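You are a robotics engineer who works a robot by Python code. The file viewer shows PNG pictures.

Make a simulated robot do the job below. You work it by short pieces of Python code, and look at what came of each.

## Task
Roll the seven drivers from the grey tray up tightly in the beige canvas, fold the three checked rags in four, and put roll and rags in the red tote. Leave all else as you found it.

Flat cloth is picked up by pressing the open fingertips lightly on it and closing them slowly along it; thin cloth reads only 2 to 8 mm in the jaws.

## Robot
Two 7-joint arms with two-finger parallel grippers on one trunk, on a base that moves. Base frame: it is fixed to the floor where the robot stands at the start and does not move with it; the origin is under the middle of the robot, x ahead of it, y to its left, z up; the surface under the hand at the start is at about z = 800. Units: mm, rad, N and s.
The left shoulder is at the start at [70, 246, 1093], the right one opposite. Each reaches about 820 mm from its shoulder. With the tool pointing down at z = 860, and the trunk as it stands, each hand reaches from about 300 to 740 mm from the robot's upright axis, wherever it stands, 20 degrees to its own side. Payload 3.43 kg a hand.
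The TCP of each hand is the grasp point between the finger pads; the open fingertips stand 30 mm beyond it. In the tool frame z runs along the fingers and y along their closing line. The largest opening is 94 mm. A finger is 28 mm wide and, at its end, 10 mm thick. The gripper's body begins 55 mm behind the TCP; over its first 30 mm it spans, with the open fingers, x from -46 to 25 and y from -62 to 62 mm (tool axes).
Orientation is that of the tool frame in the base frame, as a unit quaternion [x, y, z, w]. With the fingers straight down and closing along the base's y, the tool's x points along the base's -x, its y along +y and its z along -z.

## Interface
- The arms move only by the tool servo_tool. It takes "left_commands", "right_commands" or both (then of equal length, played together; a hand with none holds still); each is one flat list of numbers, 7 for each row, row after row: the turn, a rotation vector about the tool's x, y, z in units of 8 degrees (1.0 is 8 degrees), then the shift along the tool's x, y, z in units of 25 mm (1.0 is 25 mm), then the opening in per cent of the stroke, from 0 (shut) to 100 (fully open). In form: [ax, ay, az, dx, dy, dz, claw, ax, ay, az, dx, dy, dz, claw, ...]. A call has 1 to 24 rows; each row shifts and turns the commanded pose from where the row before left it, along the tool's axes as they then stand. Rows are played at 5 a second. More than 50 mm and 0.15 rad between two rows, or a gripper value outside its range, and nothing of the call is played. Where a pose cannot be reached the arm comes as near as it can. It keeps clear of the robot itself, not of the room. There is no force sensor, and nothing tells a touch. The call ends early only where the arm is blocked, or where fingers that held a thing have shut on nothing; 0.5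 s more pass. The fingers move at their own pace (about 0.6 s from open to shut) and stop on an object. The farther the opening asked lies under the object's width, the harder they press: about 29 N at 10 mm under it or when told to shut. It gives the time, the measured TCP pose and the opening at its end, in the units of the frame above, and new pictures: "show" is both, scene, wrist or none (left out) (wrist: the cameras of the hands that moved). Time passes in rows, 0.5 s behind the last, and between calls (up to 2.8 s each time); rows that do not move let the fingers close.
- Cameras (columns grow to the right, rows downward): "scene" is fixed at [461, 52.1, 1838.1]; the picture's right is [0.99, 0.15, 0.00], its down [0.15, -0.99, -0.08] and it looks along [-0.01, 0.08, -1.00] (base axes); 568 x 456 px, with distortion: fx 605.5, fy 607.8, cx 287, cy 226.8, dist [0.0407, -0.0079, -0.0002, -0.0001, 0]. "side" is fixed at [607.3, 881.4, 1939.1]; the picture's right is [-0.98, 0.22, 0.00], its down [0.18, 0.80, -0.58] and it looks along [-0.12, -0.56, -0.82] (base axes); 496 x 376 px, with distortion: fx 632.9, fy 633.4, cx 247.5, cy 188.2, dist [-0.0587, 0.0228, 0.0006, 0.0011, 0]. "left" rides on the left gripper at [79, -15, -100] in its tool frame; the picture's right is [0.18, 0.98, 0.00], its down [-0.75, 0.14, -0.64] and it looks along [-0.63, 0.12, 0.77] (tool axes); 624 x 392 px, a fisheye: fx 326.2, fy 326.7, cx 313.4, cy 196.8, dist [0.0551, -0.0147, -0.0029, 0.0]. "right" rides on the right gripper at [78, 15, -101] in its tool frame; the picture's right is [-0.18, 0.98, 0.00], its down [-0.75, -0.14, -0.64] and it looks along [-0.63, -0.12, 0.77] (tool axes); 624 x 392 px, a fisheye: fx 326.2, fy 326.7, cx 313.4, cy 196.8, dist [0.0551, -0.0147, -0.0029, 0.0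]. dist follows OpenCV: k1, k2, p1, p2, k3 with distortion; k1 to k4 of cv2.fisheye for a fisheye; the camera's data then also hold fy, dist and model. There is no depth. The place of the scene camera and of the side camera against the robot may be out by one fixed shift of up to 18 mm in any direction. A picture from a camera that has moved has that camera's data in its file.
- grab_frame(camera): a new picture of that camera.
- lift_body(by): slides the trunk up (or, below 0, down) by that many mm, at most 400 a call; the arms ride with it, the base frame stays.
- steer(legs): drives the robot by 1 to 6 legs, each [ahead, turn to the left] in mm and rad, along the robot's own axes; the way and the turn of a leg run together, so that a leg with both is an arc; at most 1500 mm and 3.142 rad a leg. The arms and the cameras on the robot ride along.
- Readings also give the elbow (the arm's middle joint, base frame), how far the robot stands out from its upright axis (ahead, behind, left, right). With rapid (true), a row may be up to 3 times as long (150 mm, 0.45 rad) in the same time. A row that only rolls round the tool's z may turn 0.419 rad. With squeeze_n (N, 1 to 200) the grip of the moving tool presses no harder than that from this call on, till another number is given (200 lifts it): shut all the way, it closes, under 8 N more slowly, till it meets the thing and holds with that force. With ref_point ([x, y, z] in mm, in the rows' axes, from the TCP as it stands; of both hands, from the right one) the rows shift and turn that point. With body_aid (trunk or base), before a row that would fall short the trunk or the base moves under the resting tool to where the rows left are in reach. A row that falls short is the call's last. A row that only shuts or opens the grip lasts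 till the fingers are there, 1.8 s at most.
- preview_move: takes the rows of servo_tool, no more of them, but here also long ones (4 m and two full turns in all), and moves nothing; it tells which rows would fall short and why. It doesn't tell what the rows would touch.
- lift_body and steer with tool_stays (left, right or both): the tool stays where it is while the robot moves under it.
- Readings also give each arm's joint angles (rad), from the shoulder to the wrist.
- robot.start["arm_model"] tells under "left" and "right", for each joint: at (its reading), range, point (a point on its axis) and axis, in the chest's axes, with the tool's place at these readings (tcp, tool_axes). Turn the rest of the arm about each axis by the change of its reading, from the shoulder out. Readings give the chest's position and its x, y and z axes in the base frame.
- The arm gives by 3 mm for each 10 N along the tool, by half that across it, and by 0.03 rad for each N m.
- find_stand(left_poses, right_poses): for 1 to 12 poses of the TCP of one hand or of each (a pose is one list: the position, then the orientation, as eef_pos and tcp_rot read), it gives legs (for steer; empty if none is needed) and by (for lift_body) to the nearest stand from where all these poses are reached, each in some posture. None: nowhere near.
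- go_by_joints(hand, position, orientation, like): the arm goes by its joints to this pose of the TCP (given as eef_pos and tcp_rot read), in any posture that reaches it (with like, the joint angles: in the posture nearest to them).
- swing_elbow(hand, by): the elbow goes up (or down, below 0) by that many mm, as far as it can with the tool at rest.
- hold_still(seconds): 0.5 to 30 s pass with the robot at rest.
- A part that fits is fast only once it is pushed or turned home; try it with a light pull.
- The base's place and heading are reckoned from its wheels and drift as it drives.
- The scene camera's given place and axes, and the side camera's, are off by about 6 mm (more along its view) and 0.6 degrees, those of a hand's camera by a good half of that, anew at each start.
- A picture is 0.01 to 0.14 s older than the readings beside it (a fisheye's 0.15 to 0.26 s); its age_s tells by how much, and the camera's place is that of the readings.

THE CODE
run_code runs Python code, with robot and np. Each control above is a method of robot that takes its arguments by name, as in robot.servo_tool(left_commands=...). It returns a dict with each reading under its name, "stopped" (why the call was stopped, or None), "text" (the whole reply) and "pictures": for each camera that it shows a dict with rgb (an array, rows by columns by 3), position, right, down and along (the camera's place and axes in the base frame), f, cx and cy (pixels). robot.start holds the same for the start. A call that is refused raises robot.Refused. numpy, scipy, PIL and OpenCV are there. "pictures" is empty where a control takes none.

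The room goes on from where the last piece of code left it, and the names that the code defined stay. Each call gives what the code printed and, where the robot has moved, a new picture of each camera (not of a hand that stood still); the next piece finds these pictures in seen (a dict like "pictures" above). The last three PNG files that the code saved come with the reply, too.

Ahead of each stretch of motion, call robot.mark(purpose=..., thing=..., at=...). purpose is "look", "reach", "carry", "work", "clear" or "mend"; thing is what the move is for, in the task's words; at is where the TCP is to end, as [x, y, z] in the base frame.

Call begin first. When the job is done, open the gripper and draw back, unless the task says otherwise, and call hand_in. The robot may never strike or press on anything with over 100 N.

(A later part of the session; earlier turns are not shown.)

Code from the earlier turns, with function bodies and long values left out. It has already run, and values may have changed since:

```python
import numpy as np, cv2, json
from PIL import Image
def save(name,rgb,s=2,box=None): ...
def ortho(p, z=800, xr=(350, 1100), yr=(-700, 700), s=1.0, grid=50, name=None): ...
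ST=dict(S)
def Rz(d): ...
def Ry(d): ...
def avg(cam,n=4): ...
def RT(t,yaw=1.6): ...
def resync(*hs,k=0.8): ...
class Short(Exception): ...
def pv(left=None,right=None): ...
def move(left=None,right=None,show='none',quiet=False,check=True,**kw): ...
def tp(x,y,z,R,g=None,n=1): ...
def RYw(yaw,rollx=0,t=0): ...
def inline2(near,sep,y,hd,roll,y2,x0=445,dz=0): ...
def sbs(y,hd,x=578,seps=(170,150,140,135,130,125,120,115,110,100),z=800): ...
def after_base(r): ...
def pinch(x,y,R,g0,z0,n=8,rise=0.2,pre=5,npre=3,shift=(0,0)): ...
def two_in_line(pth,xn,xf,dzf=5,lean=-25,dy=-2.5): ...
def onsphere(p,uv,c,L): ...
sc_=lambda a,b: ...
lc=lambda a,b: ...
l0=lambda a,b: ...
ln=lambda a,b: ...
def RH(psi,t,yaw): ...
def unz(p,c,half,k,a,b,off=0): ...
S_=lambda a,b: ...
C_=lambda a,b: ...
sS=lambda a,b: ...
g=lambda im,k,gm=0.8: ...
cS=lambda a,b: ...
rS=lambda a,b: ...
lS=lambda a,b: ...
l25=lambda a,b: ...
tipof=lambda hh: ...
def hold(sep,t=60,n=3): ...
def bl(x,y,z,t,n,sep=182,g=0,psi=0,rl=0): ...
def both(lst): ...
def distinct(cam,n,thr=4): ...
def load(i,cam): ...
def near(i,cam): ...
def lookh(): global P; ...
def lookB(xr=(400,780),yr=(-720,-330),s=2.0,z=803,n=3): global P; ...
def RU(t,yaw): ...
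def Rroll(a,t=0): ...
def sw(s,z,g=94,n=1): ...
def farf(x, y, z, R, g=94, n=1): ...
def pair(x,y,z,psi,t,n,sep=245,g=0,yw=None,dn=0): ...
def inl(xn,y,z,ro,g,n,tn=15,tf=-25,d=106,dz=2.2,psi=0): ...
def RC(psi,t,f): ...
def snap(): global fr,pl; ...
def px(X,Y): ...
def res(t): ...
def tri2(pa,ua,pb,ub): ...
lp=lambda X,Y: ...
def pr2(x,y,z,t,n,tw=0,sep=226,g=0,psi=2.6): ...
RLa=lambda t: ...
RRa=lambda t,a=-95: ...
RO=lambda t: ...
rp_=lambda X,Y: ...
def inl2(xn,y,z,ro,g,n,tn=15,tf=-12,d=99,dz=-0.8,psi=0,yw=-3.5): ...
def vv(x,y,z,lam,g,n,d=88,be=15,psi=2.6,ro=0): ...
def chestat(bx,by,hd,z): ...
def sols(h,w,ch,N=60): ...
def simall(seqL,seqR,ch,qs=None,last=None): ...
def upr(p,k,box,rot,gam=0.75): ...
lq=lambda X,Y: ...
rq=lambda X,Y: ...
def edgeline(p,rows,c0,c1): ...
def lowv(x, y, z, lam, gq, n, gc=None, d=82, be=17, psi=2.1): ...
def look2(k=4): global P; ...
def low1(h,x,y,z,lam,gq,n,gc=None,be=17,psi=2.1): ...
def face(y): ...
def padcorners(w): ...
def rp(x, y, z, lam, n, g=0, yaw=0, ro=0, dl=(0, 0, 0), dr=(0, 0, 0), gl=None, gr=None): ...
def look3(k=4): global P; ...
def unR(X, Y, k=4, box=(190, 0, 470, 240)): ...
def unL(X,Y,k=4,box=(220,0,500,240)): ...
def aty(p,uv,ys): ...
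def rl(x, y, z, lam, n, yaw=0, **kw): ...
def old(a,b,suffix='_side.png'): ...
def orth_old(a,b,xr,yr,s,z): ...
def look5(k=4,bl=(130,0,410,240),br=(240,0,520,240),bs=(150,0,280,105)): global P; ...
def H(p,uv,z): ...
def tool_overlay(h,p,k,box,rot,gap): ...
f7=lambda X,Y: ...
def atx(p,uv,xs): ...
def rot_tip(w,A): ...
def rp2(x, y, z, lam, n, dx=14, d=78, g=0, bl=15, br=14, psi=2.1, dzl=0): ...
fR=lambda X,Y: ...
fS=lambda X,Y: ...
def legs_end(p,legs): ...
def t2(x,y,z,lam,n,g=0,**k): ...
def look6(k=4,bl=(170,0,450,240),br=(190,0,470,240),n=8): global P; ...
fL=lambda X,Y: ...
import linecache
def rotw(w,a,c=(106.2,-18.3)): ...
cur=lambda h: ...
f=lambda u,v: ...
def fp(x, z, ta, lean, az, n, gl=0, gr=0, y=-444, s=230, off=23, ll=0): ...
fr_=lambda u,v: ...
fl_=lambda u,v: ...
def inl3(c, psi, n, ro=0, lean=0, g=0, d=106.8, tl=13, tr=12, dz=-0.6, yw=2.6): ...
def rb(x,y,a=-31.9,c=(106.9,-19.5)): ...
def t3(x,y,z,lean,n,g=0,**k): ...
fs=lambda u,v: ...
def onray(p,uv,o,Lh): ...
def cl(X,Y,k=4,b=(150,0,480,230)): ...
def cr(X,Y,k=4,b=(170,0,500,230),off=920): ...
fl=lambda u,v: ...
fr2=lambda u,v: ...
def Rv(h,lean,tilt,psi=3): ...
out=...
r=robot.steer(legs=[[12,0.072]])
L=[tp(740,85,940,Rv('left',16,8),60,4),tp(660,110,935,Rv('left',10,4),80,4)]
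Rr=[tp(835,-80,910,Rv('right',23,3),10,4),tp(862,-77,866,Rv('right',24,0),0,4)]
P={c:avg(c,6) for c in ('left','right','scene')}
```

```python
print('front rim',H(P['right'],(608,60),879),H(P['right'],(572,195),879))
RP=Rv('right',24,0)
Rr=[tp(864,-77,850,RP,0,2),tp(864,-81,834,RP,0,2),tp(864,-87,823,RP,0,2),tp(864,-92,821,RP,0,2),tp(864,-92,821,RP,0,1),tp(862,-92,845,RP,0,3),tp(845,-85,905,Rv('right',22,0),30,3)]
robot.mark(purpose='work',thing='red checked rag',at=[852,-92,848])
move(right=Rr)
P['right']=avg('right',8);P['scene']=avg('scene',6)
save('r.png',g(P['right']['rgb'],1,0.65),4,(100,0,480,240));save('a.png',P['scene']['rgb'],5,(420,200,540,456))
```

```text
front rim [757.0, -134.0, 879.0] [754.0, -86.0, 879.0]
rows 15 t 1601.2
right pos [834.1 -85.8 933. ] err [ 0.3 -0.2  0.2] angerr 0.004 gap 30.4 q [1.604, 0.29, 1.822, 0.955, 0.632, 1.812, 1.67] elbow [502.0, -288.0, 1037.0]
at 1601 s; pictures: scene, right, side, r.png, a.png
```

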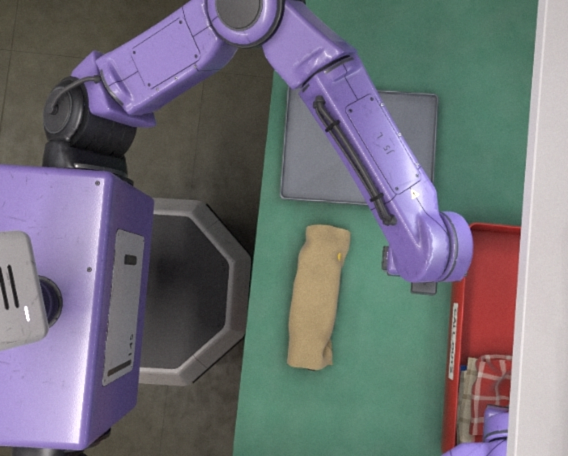

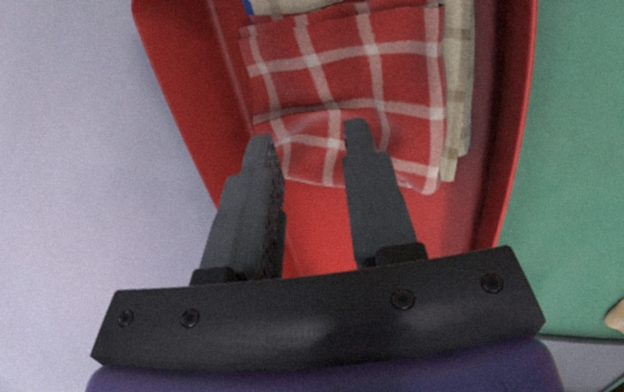

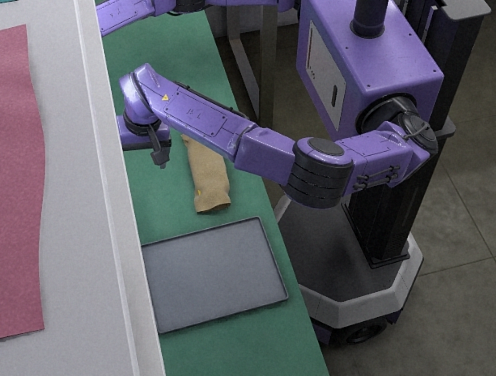

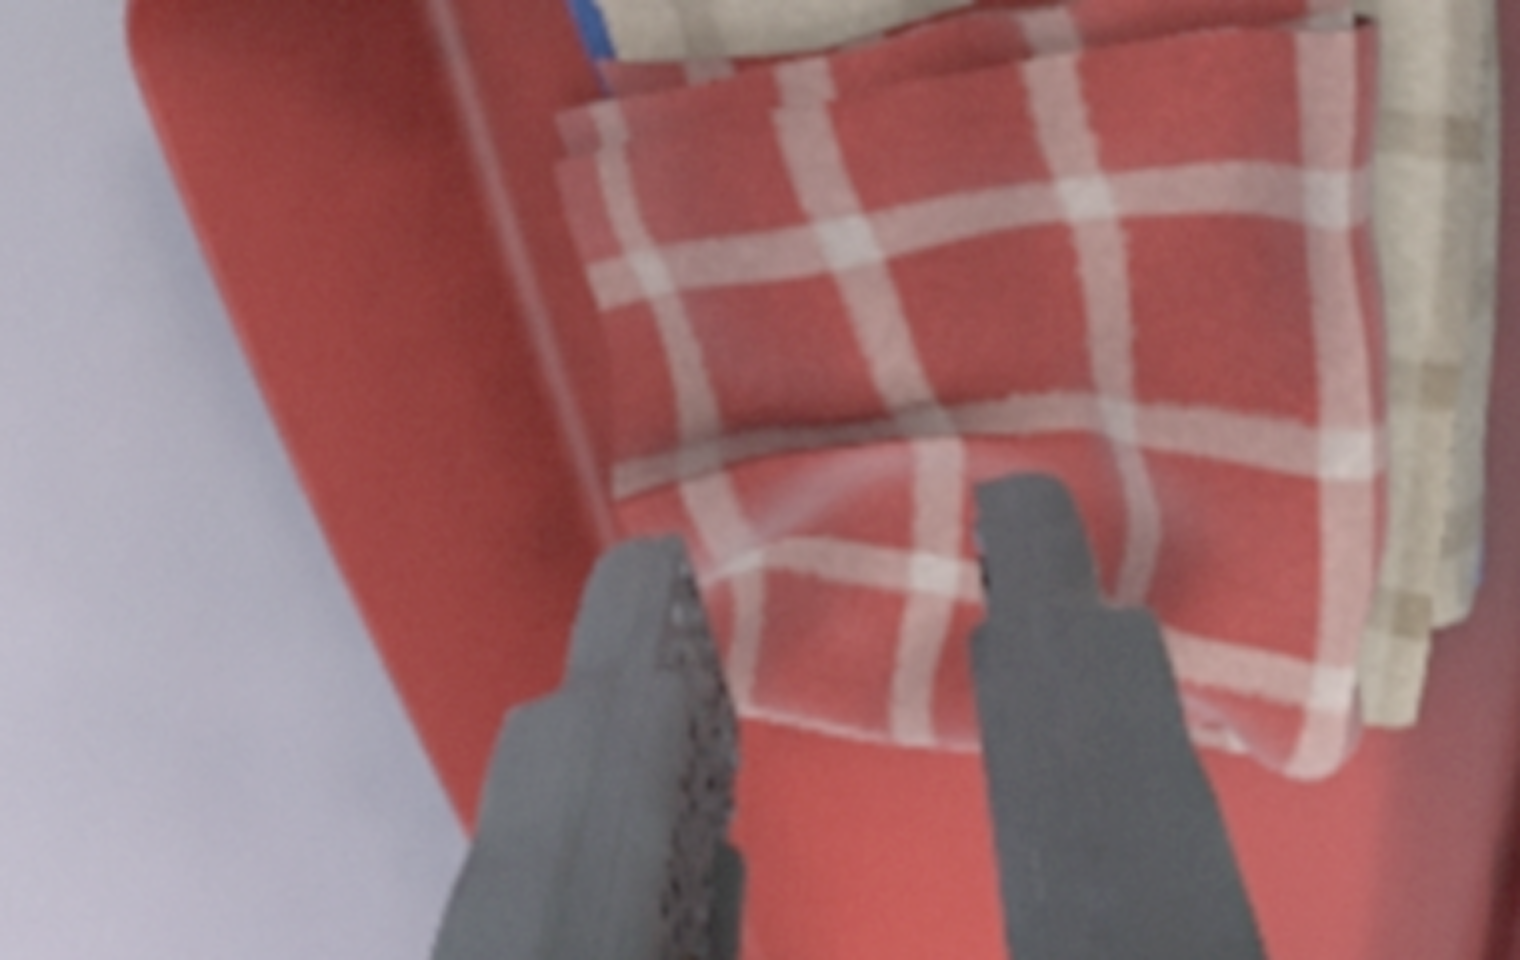

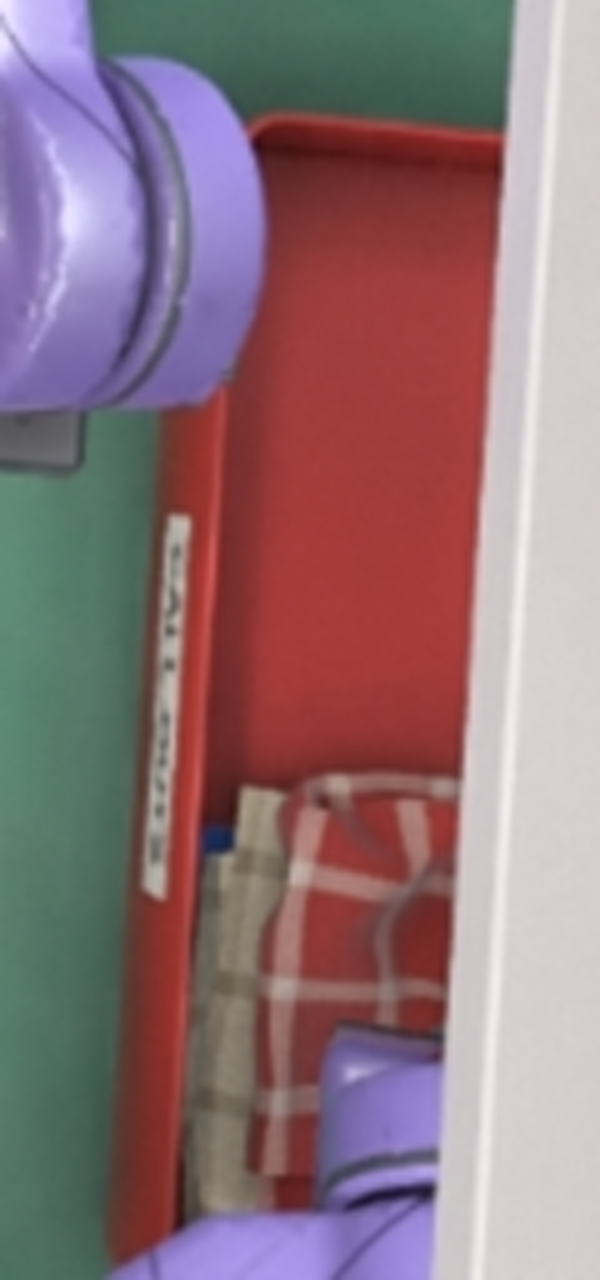

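```python
sc=dict(P['scene']);sc['position']=np.array(sc['position'])+np.array([7,5,0])
fsn=lambda u,v:(420+u/5-0.5,200+v/5-0.5);fr3=lambda u,v:(100+u/4-0.5,v/4-0.5)
for nm,a,b in [('r2c1',(283,987),(1345,453)),('r2c2',(388,990),(1115,418)),('r1c1',(302,872),(1328,692)),('r3c1',(275,1103),(1325,195)),('cream corner',(240,788),(1415,722))]:
    print(nm,tri2(sc,fsn(*a),P['right'],fr3(*b)))
P['side']=avg('side',8)
Image.fromarray(ortho(sc,825,(440,580),(-110,180),5,grid=20)).save('c.png')
Image.fromarray(ortho(P['left'],825,(440,580),(-110,180),5,grid=20)).save('b.png')
save('a.png',P['side']['rgb'],10,(160,110,250,225))
```

```text
r2c1 (array([792.3, -79.9, 846.5]), np.float64(3.9))
r2c2 (array([827.9, -77.6, 838. ]), np.float64(3.2))
r1c1 (array([791.6, -43.1, 854. ]), np.float64(3.3))
r3c1 (array([ 796.1, -116. ,  841.4]), np.float64(5.7))
cream corner (array([776.7, -21.9, 830.8]), np.float64(3.5))
at 1601 s; pictures: c.png, b.png, a.png
```

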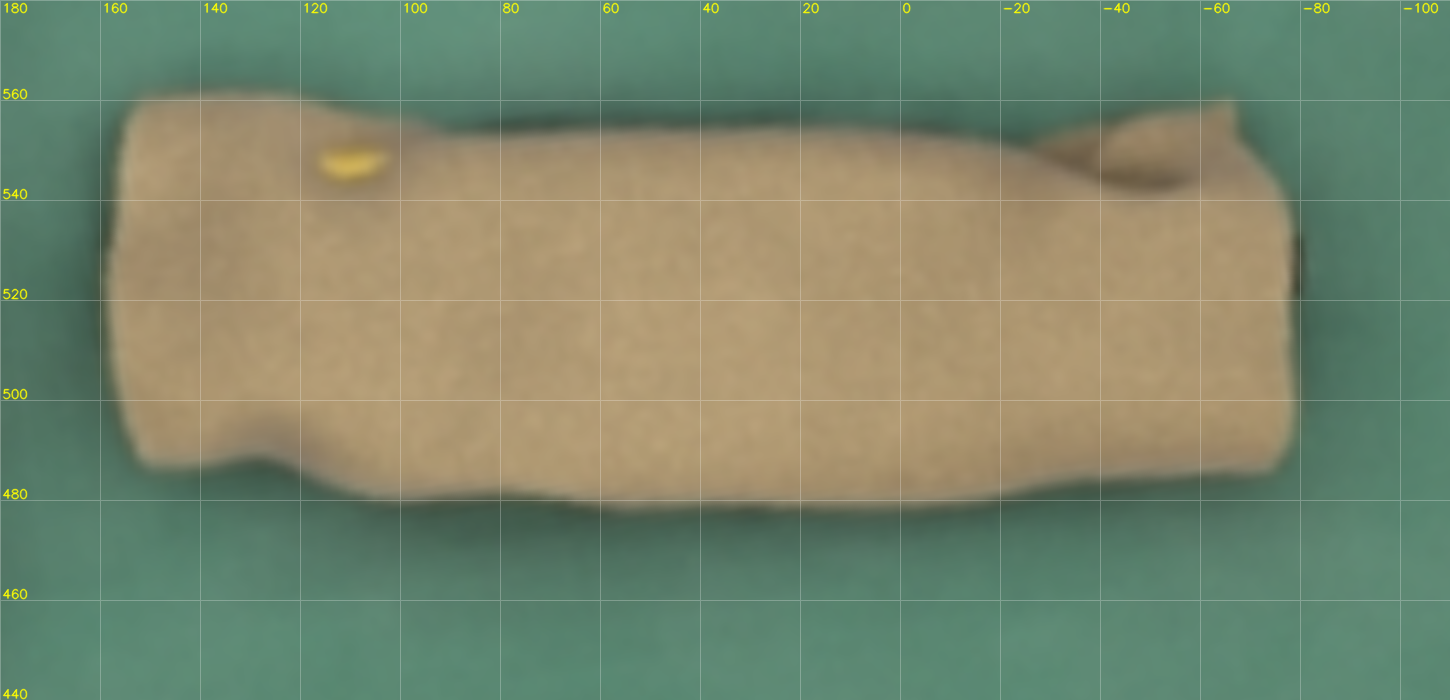

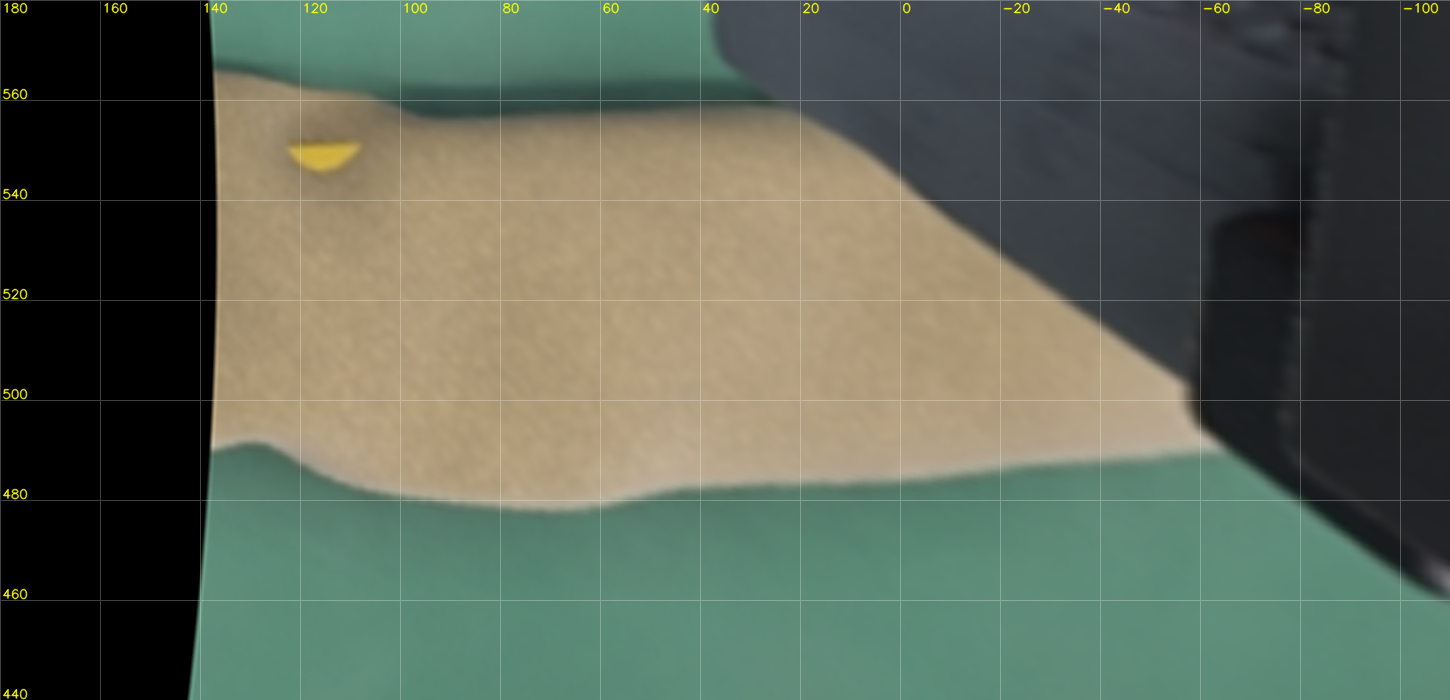

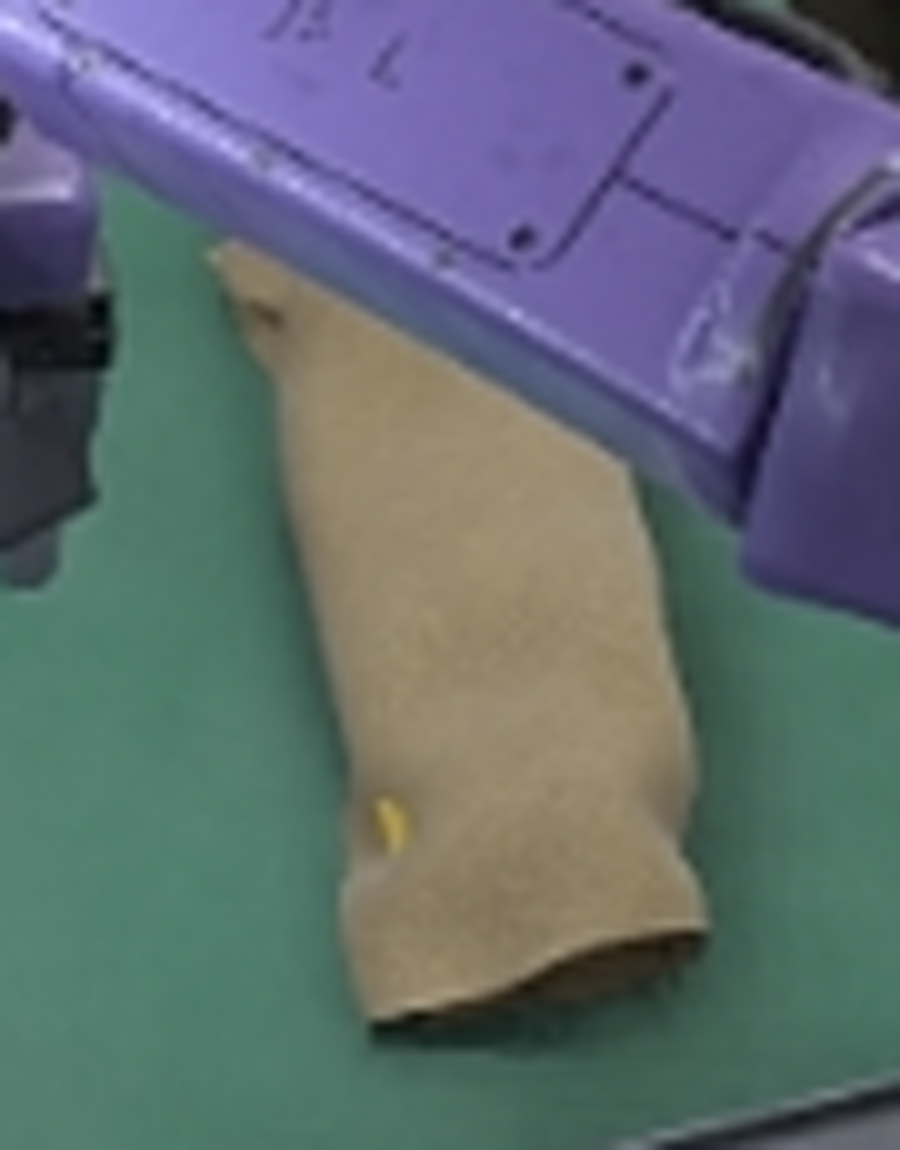

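```python
P['left']=avg('left',8);PL0=P['left']
Image.fromarray(g(ortho(P['left'],879,(700,980),(-40,230),4,grid=20),1,0.8)).save('c.png')
Image.fromarray(np.hstack([g(ortho(sc,879,(700,860),(-40,230),3.4,grid=20),1,0.8),g(ortho(sc,803,(700,860),(-40,230),3.4,grid=20),1,0.8)])).save('b.png')
print(H(P['left'],(1243/2.2,92/2.2),803),H(P['left'],(1080/2.2,390/2.2),803))
```

```text
[944.0, 195.0, 803.0] [958.0, -0.0, 803.0]
at 1601 s; pictures: c.png, b.png
```

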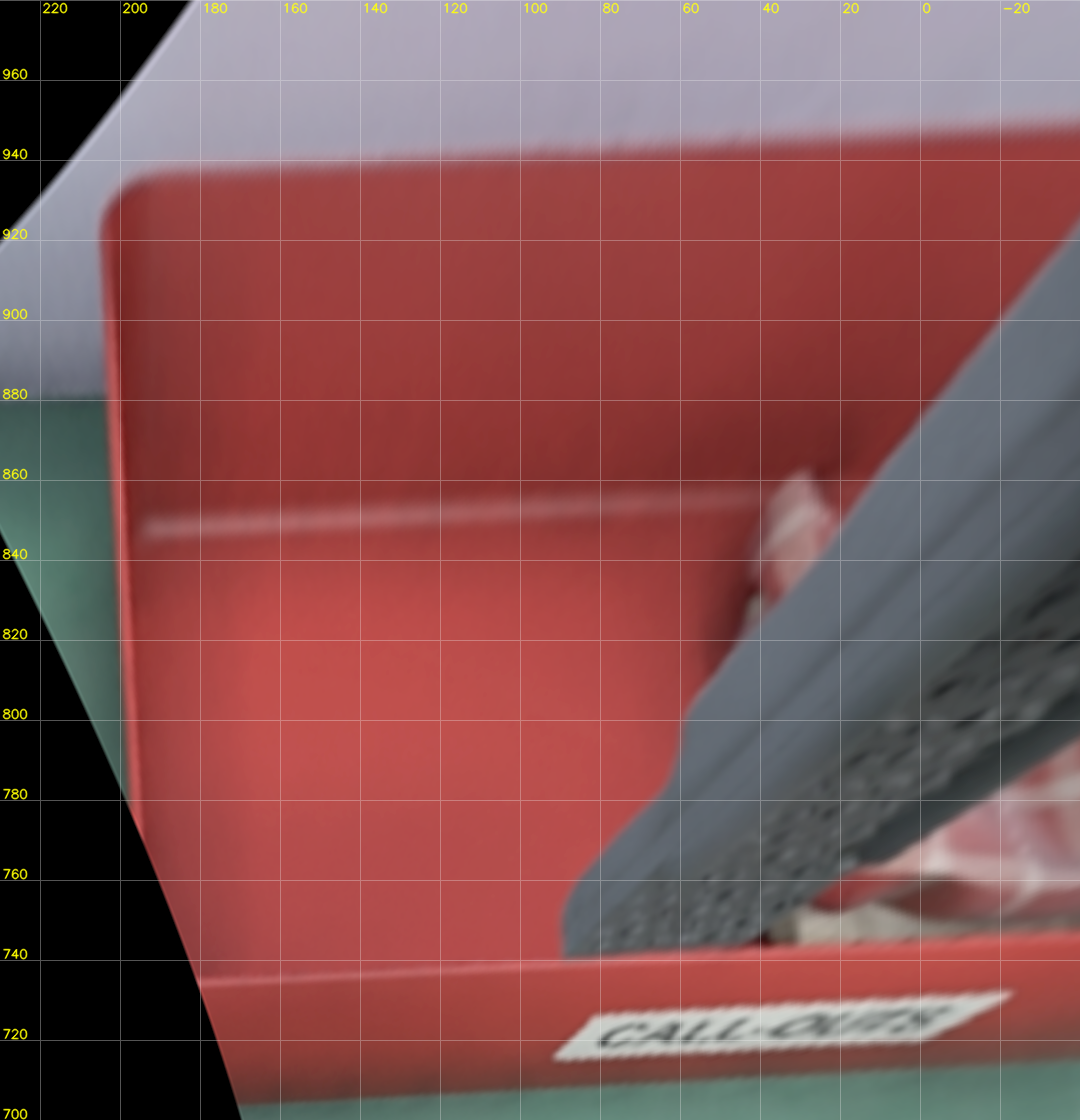

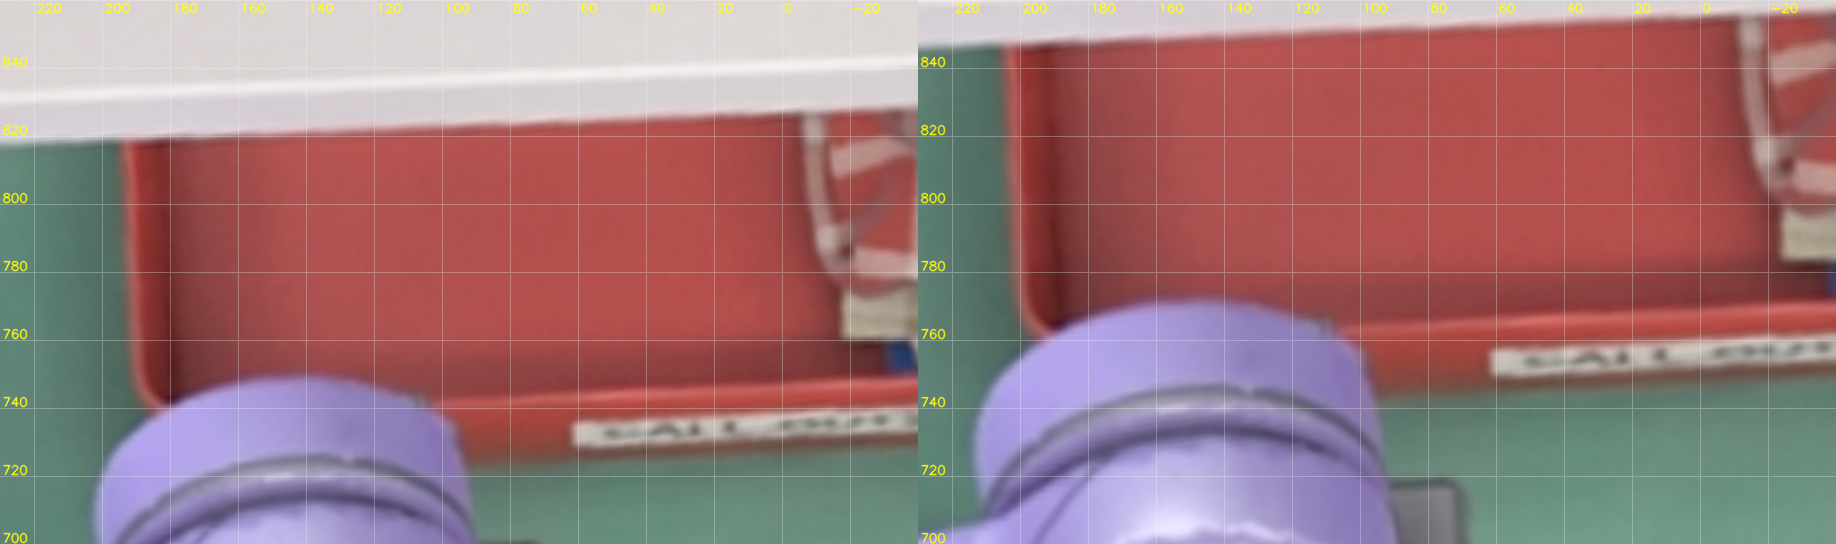

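```python
def rl(x,y,z,lean,n,g=20,psi=0,d=100,tl=11,tr=11,dz=0,gr=None):
    v=Rz(psi)@np.array([0,d/2,0]);c=np.array([x,y,z],float)
    return tp(*(c+v-[0,0,dz/2]),Rv('left',lean,tl,psi),g,n),tp(*(c-v+[0,0,dz/2]),Rv('right',lean,tr,psi),g if gr is None else gr,n)
L0,R0=both([rl(519,38,868,0,6,100),rl(518,38,840,0,3,100)])
L=[tp(625,105,925,Rv('left',8,6,2),100,3),tp(570,95,905,Rv('left',4,10,1),100,4)]+L0
Rr=[tp(770,-75,925,Rv('right',18,4,2),70,3),tp(620,-35,905,Rv('right',7,10,1),100,4)]+R0
print(pv(L,Rr))
robot.mark(purpose='reach',thing='beige canvas roll',at=[518,94,834])
move(left=L,right=Rr);resync('left','right',k=1)
P={c:avg(c,8) for c in ('left','right')};PC=dict(P)
Image.fromarray(np.vstack([g(P['left']['rgb'][0:260,130:490],1,0.85),g(P['right']['rgb'][0:260,130:490],1,0.7)])).resize((1080,1560),Image.BICUBIC).save('a.png')
Image.fromarray(np.vstack([ortho(P['left'],820,(450,590),(-110,190),4.5,grid=20),g(ortho(P['right'],820,(450,590),(-110,190),4.5,grid=20),1,0.8)])).save('c.png')
```

```text
every row is in reach
rows 16 t 1604.8
left pos [518.   91.2 868.9] err [ 0.  -2.5 -0.5] angerr 0.005 gap 93.8 q [2.115, 0.703, 1.126, 2.098, -0.792, -1.333, -0.051] elbow [365.0, 417.0, 1132.0]
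right pos [517.9 -17.5 868.6] err [-0.1  0.2 -0.8] angerr 0.007 gap 92.8 q [1.265, 0.576, 1.969, 2.084, 0.737, 2.101, 2.377] elbow [473.0, -370.0, 953.0]
at 1605 s; pictures: scene, right, left, side, a.png, c.png
```

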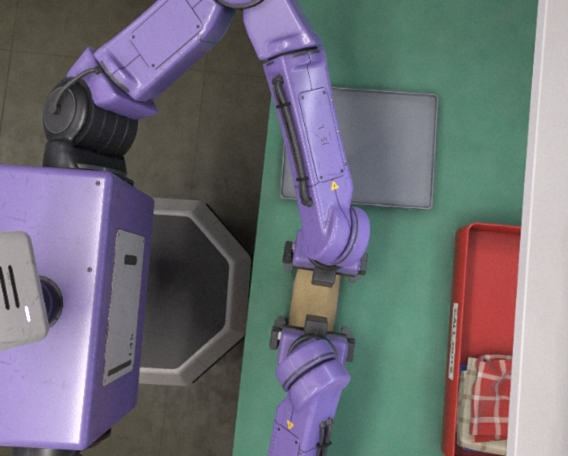

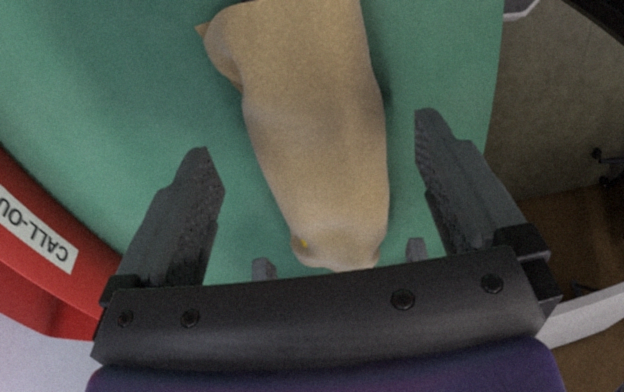

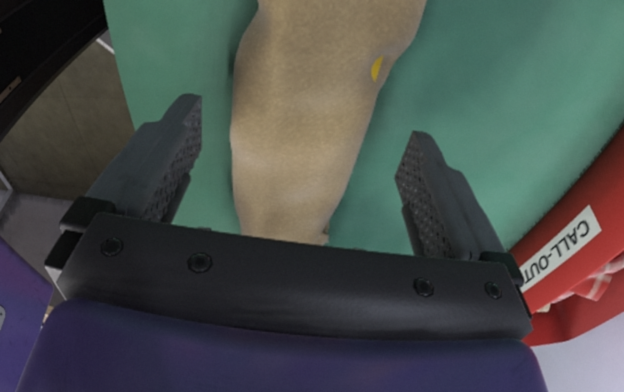

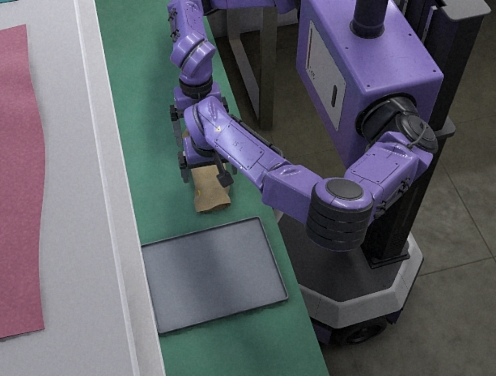

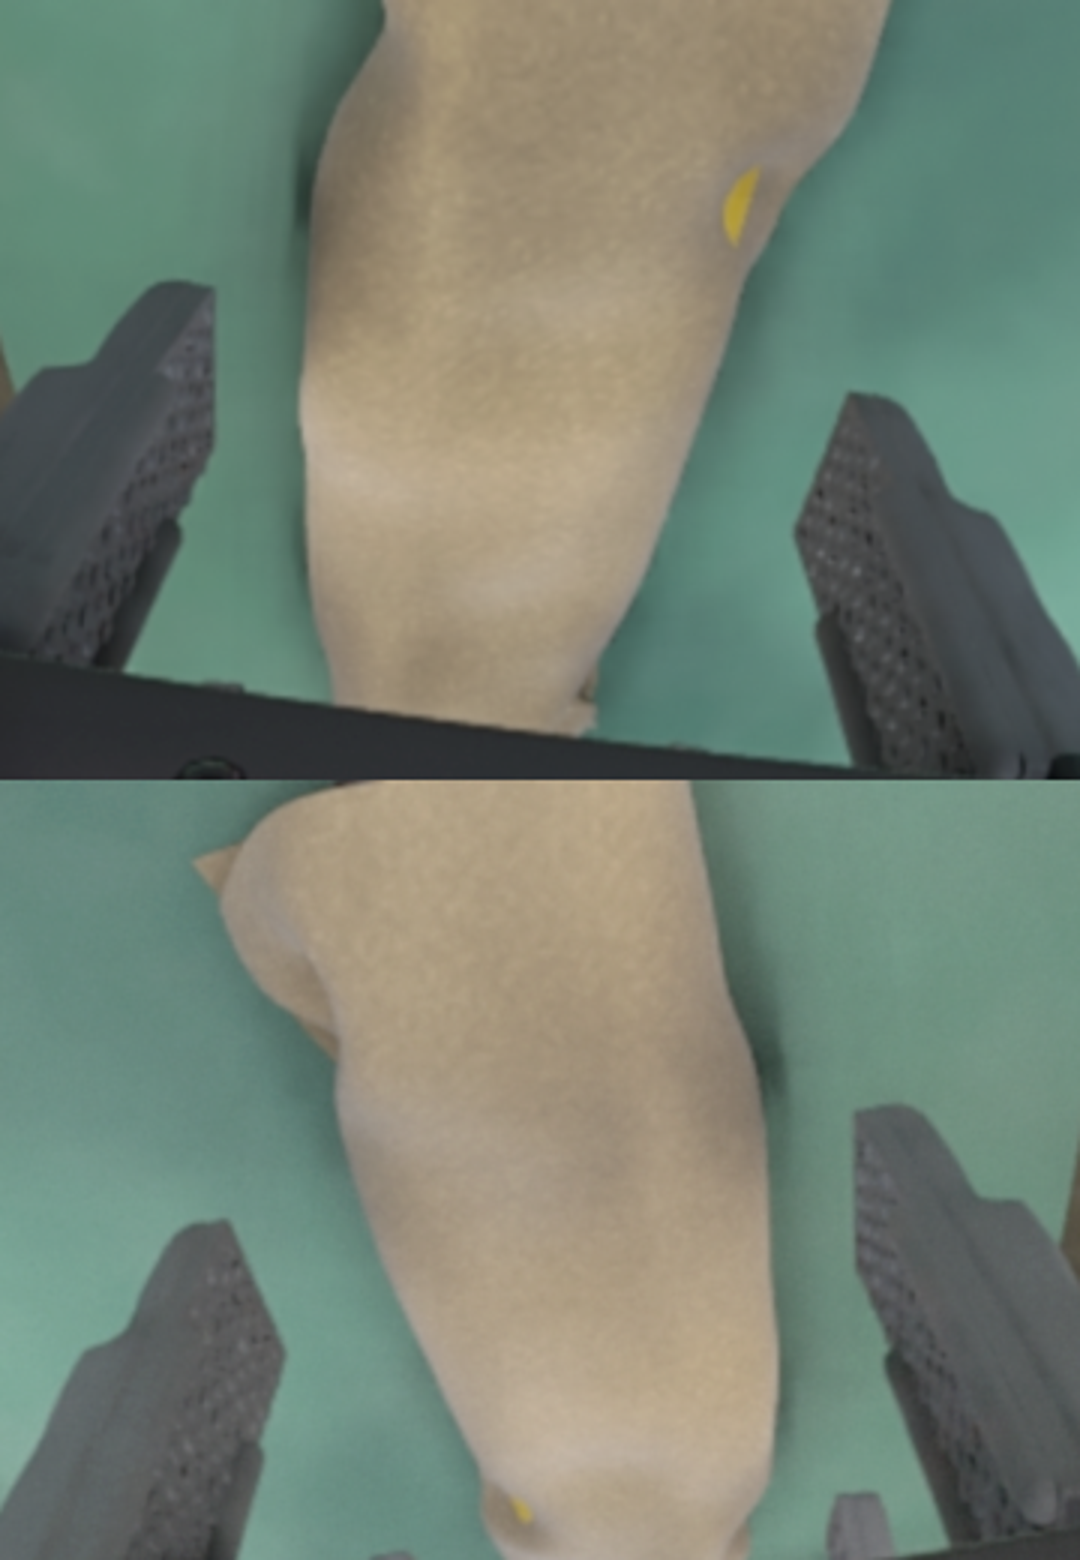

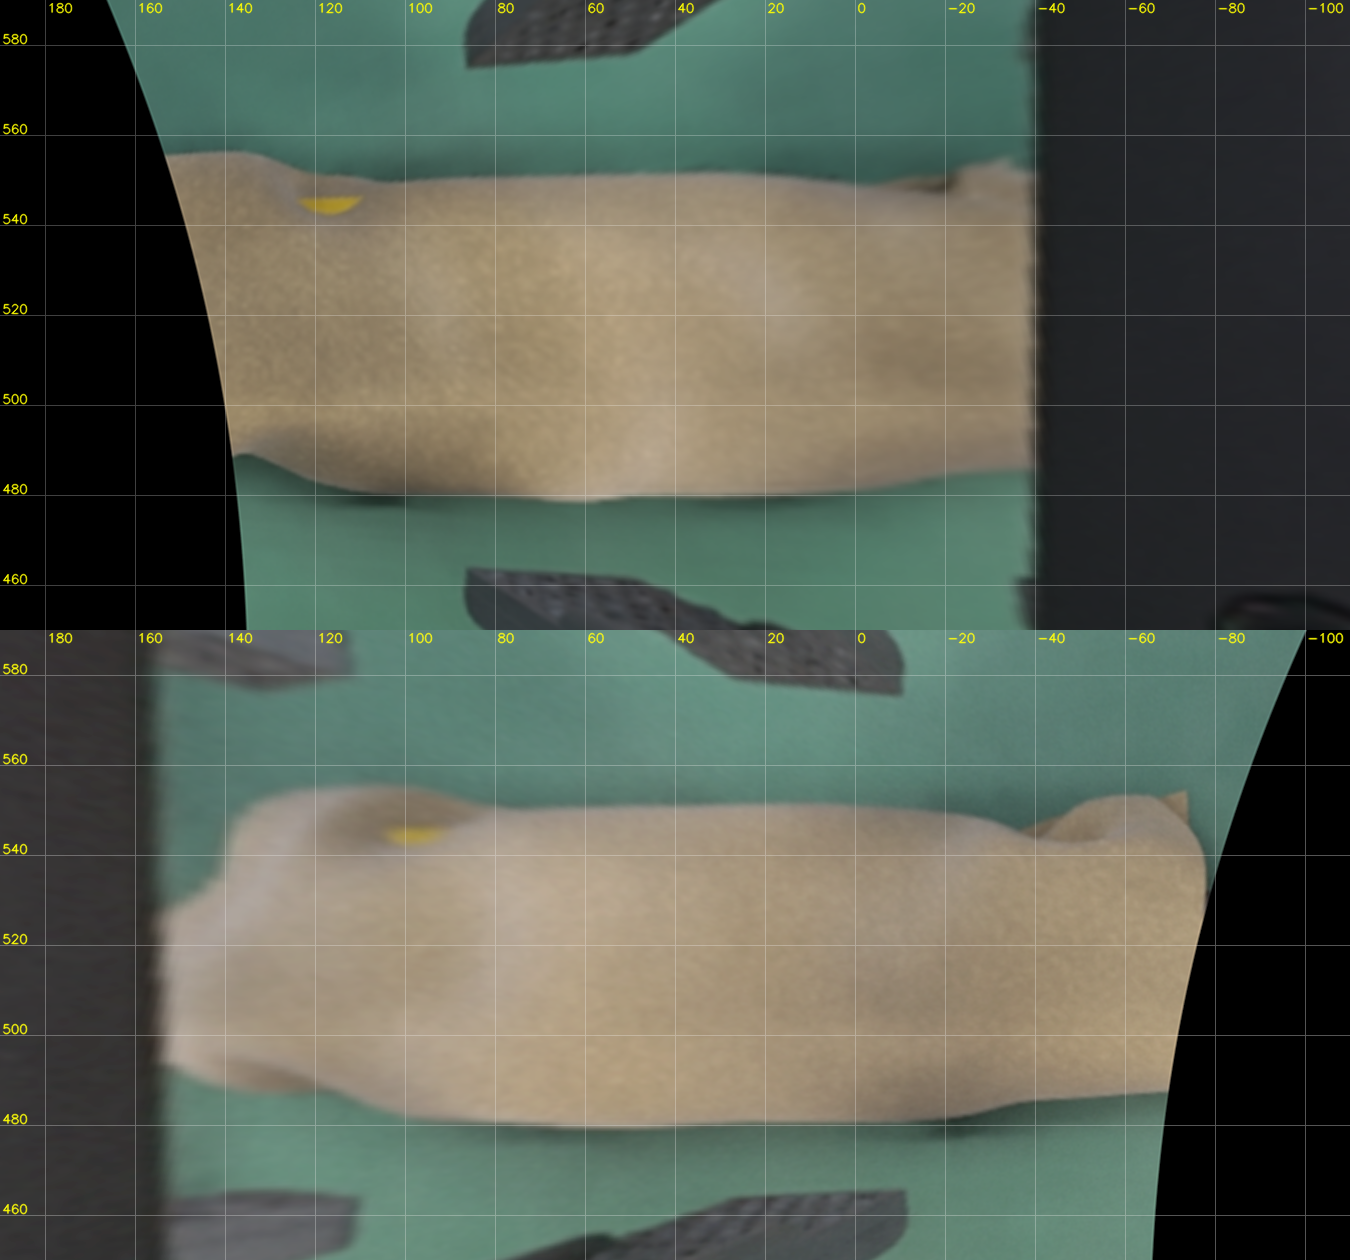

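```python
L,Rr=both([rl(515.5,35,820,0,3,98),rl(515.5,35,805,0,3,92),rl(515.5,35,805,0,2,78),rl(515.5,35,805,0,3,62),rl(515.5,35,805,0,4,40),rl(515.5,35,805,0,6,20)])
try: move(left=L,right=Rr,squeeze_n=5)
except Short as ex: print(ex)
print(tipof('left'),tipof('right'))
P={c:avg(c,6) for c in ('left','right')}
Image.fromarray(np.vstack([g(P['left']['rgb'][0:260,130:490],1,0.85),g(P['right']['rgb'][0:260,130:490],1,0.7)])).resize((1080,1560),Image.BICUBIC).save('a.png')
```

```text
rows 21 t 1614.7
left pos [515.4  91.3 834.4] err [-0.1  0.6 -0. ] angerr 0.005 gap 45.1 q [2.068, 0.682, 1.072, 2.108, -0.89, -1.257, -0.054] elbow [374.0, 414.0, 1122.0]
right pos [515.8 -20.8 834.2] err [ 0.3 -0.1 -0.2] angerr 0.006 gap 53.8 q [1.192, 0.6, 1.937, 2.1, 0.7, 2.037, 2.396] elbow [464.0, -377.0, 935.0]
[515.4         85.72400774 804.92274927] [515.77396919 -15.09949228 804.74658705]
at 1619 s; pictures: scene, right, left, side, a.png
```

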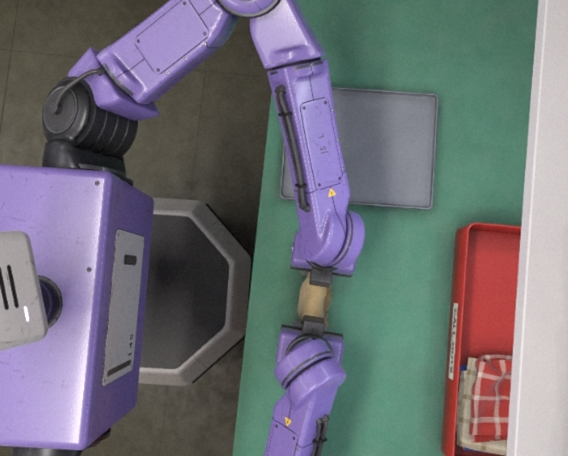

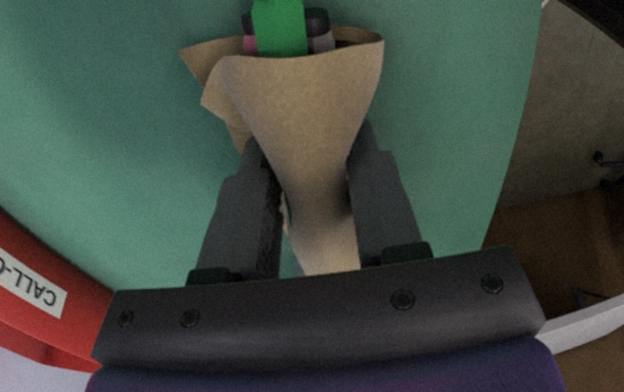

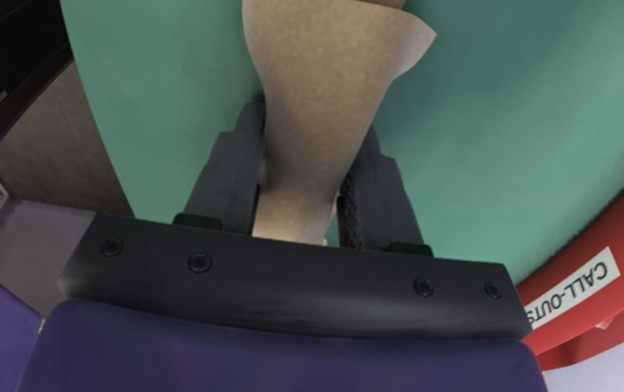

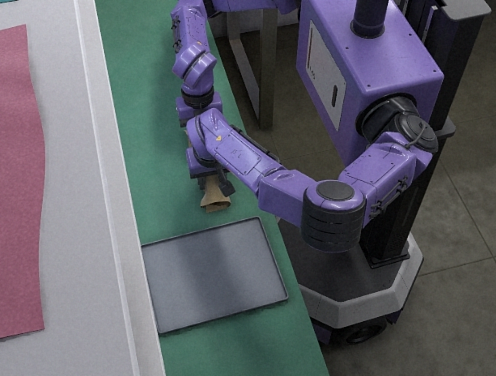

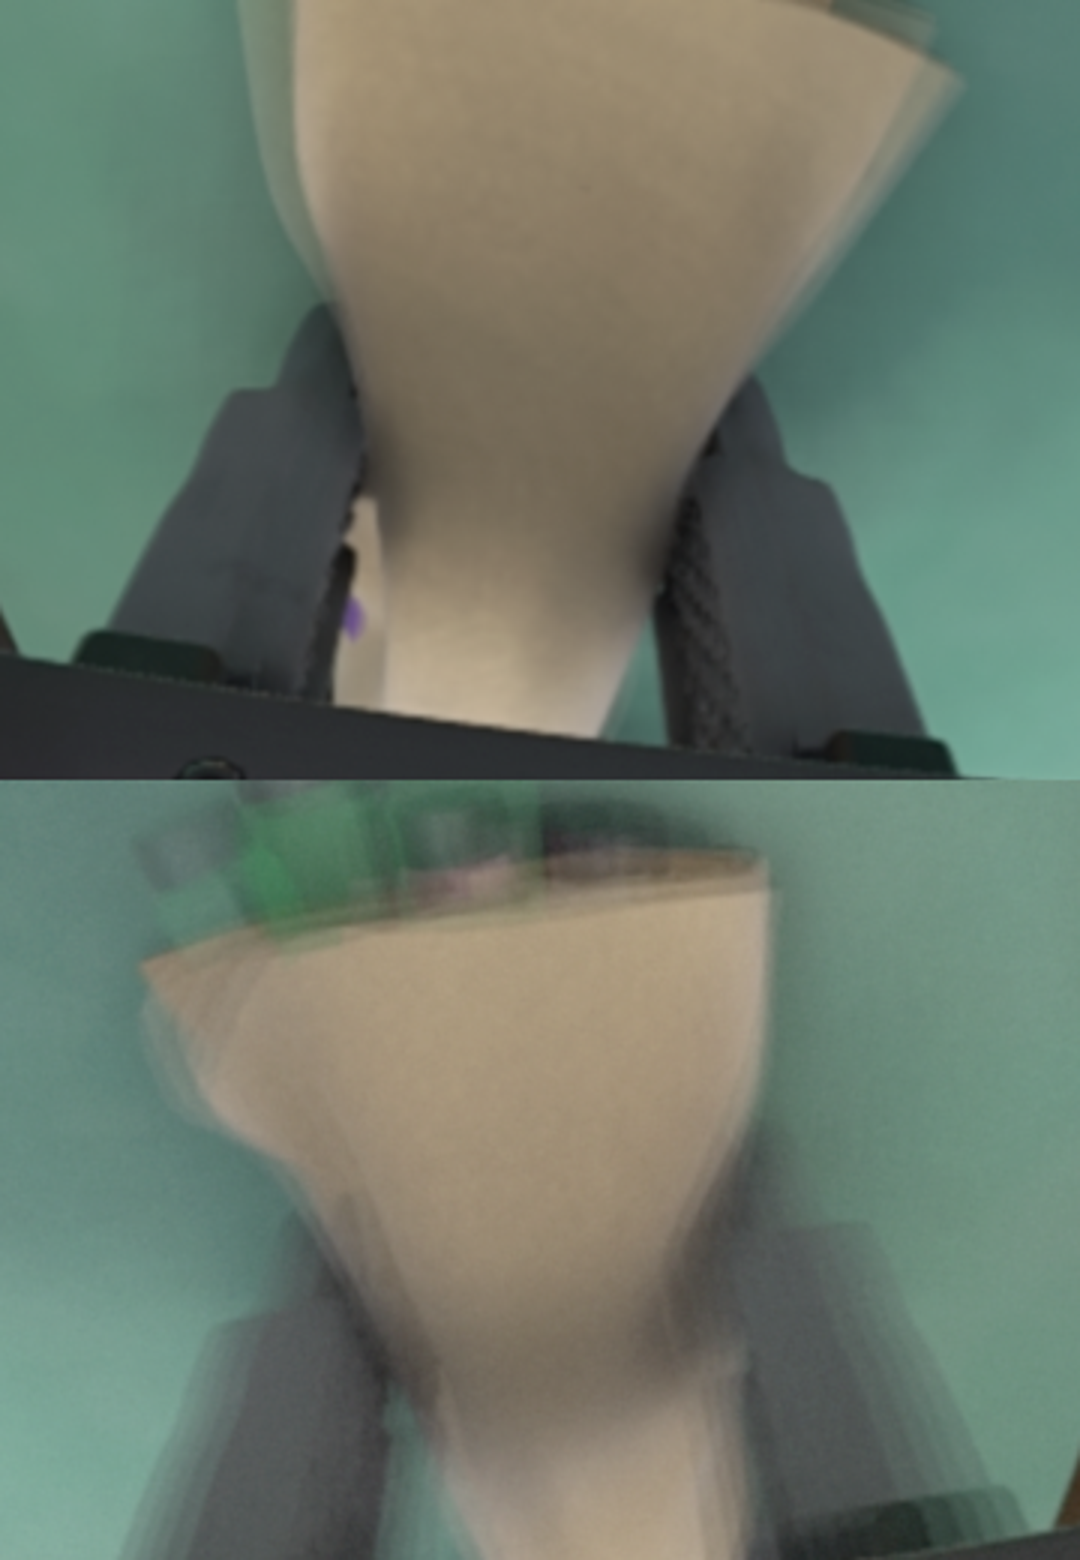

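```python
r=robot.grab_frame(camera='right');print({k:r[k] for k in r if 'gap' in k or k=='t'})
P={c:avg(c,4) for c in ('left','right','side','scene')}
r=robot.grab_frame(camera='right');print({k:r[k] for k in r if 'gap' in k or k=='t'})
save('r.png',g(P['right']['rgb'],1,0.7),4,(140,0,460,290));save('l.png',g(P['left']['rgb'],1,0.8),4,(170,0,480,260))
Image.fromarray(np.hstack([cv2.resize(P['side']['rgb'][110:225,165:255],None,fx=9,fy=9,interpolation=cv2.INTER_CUBIC),cv2.resize(P['scene']['rgb'][255:370,270:360],None,fx=9,fy=9,interpolation=cv2.INTER_CUBIC)])).save('a.png')
```

```text
{}
{}
at 1619 s; pictures: r.png, l.png, a.png
```

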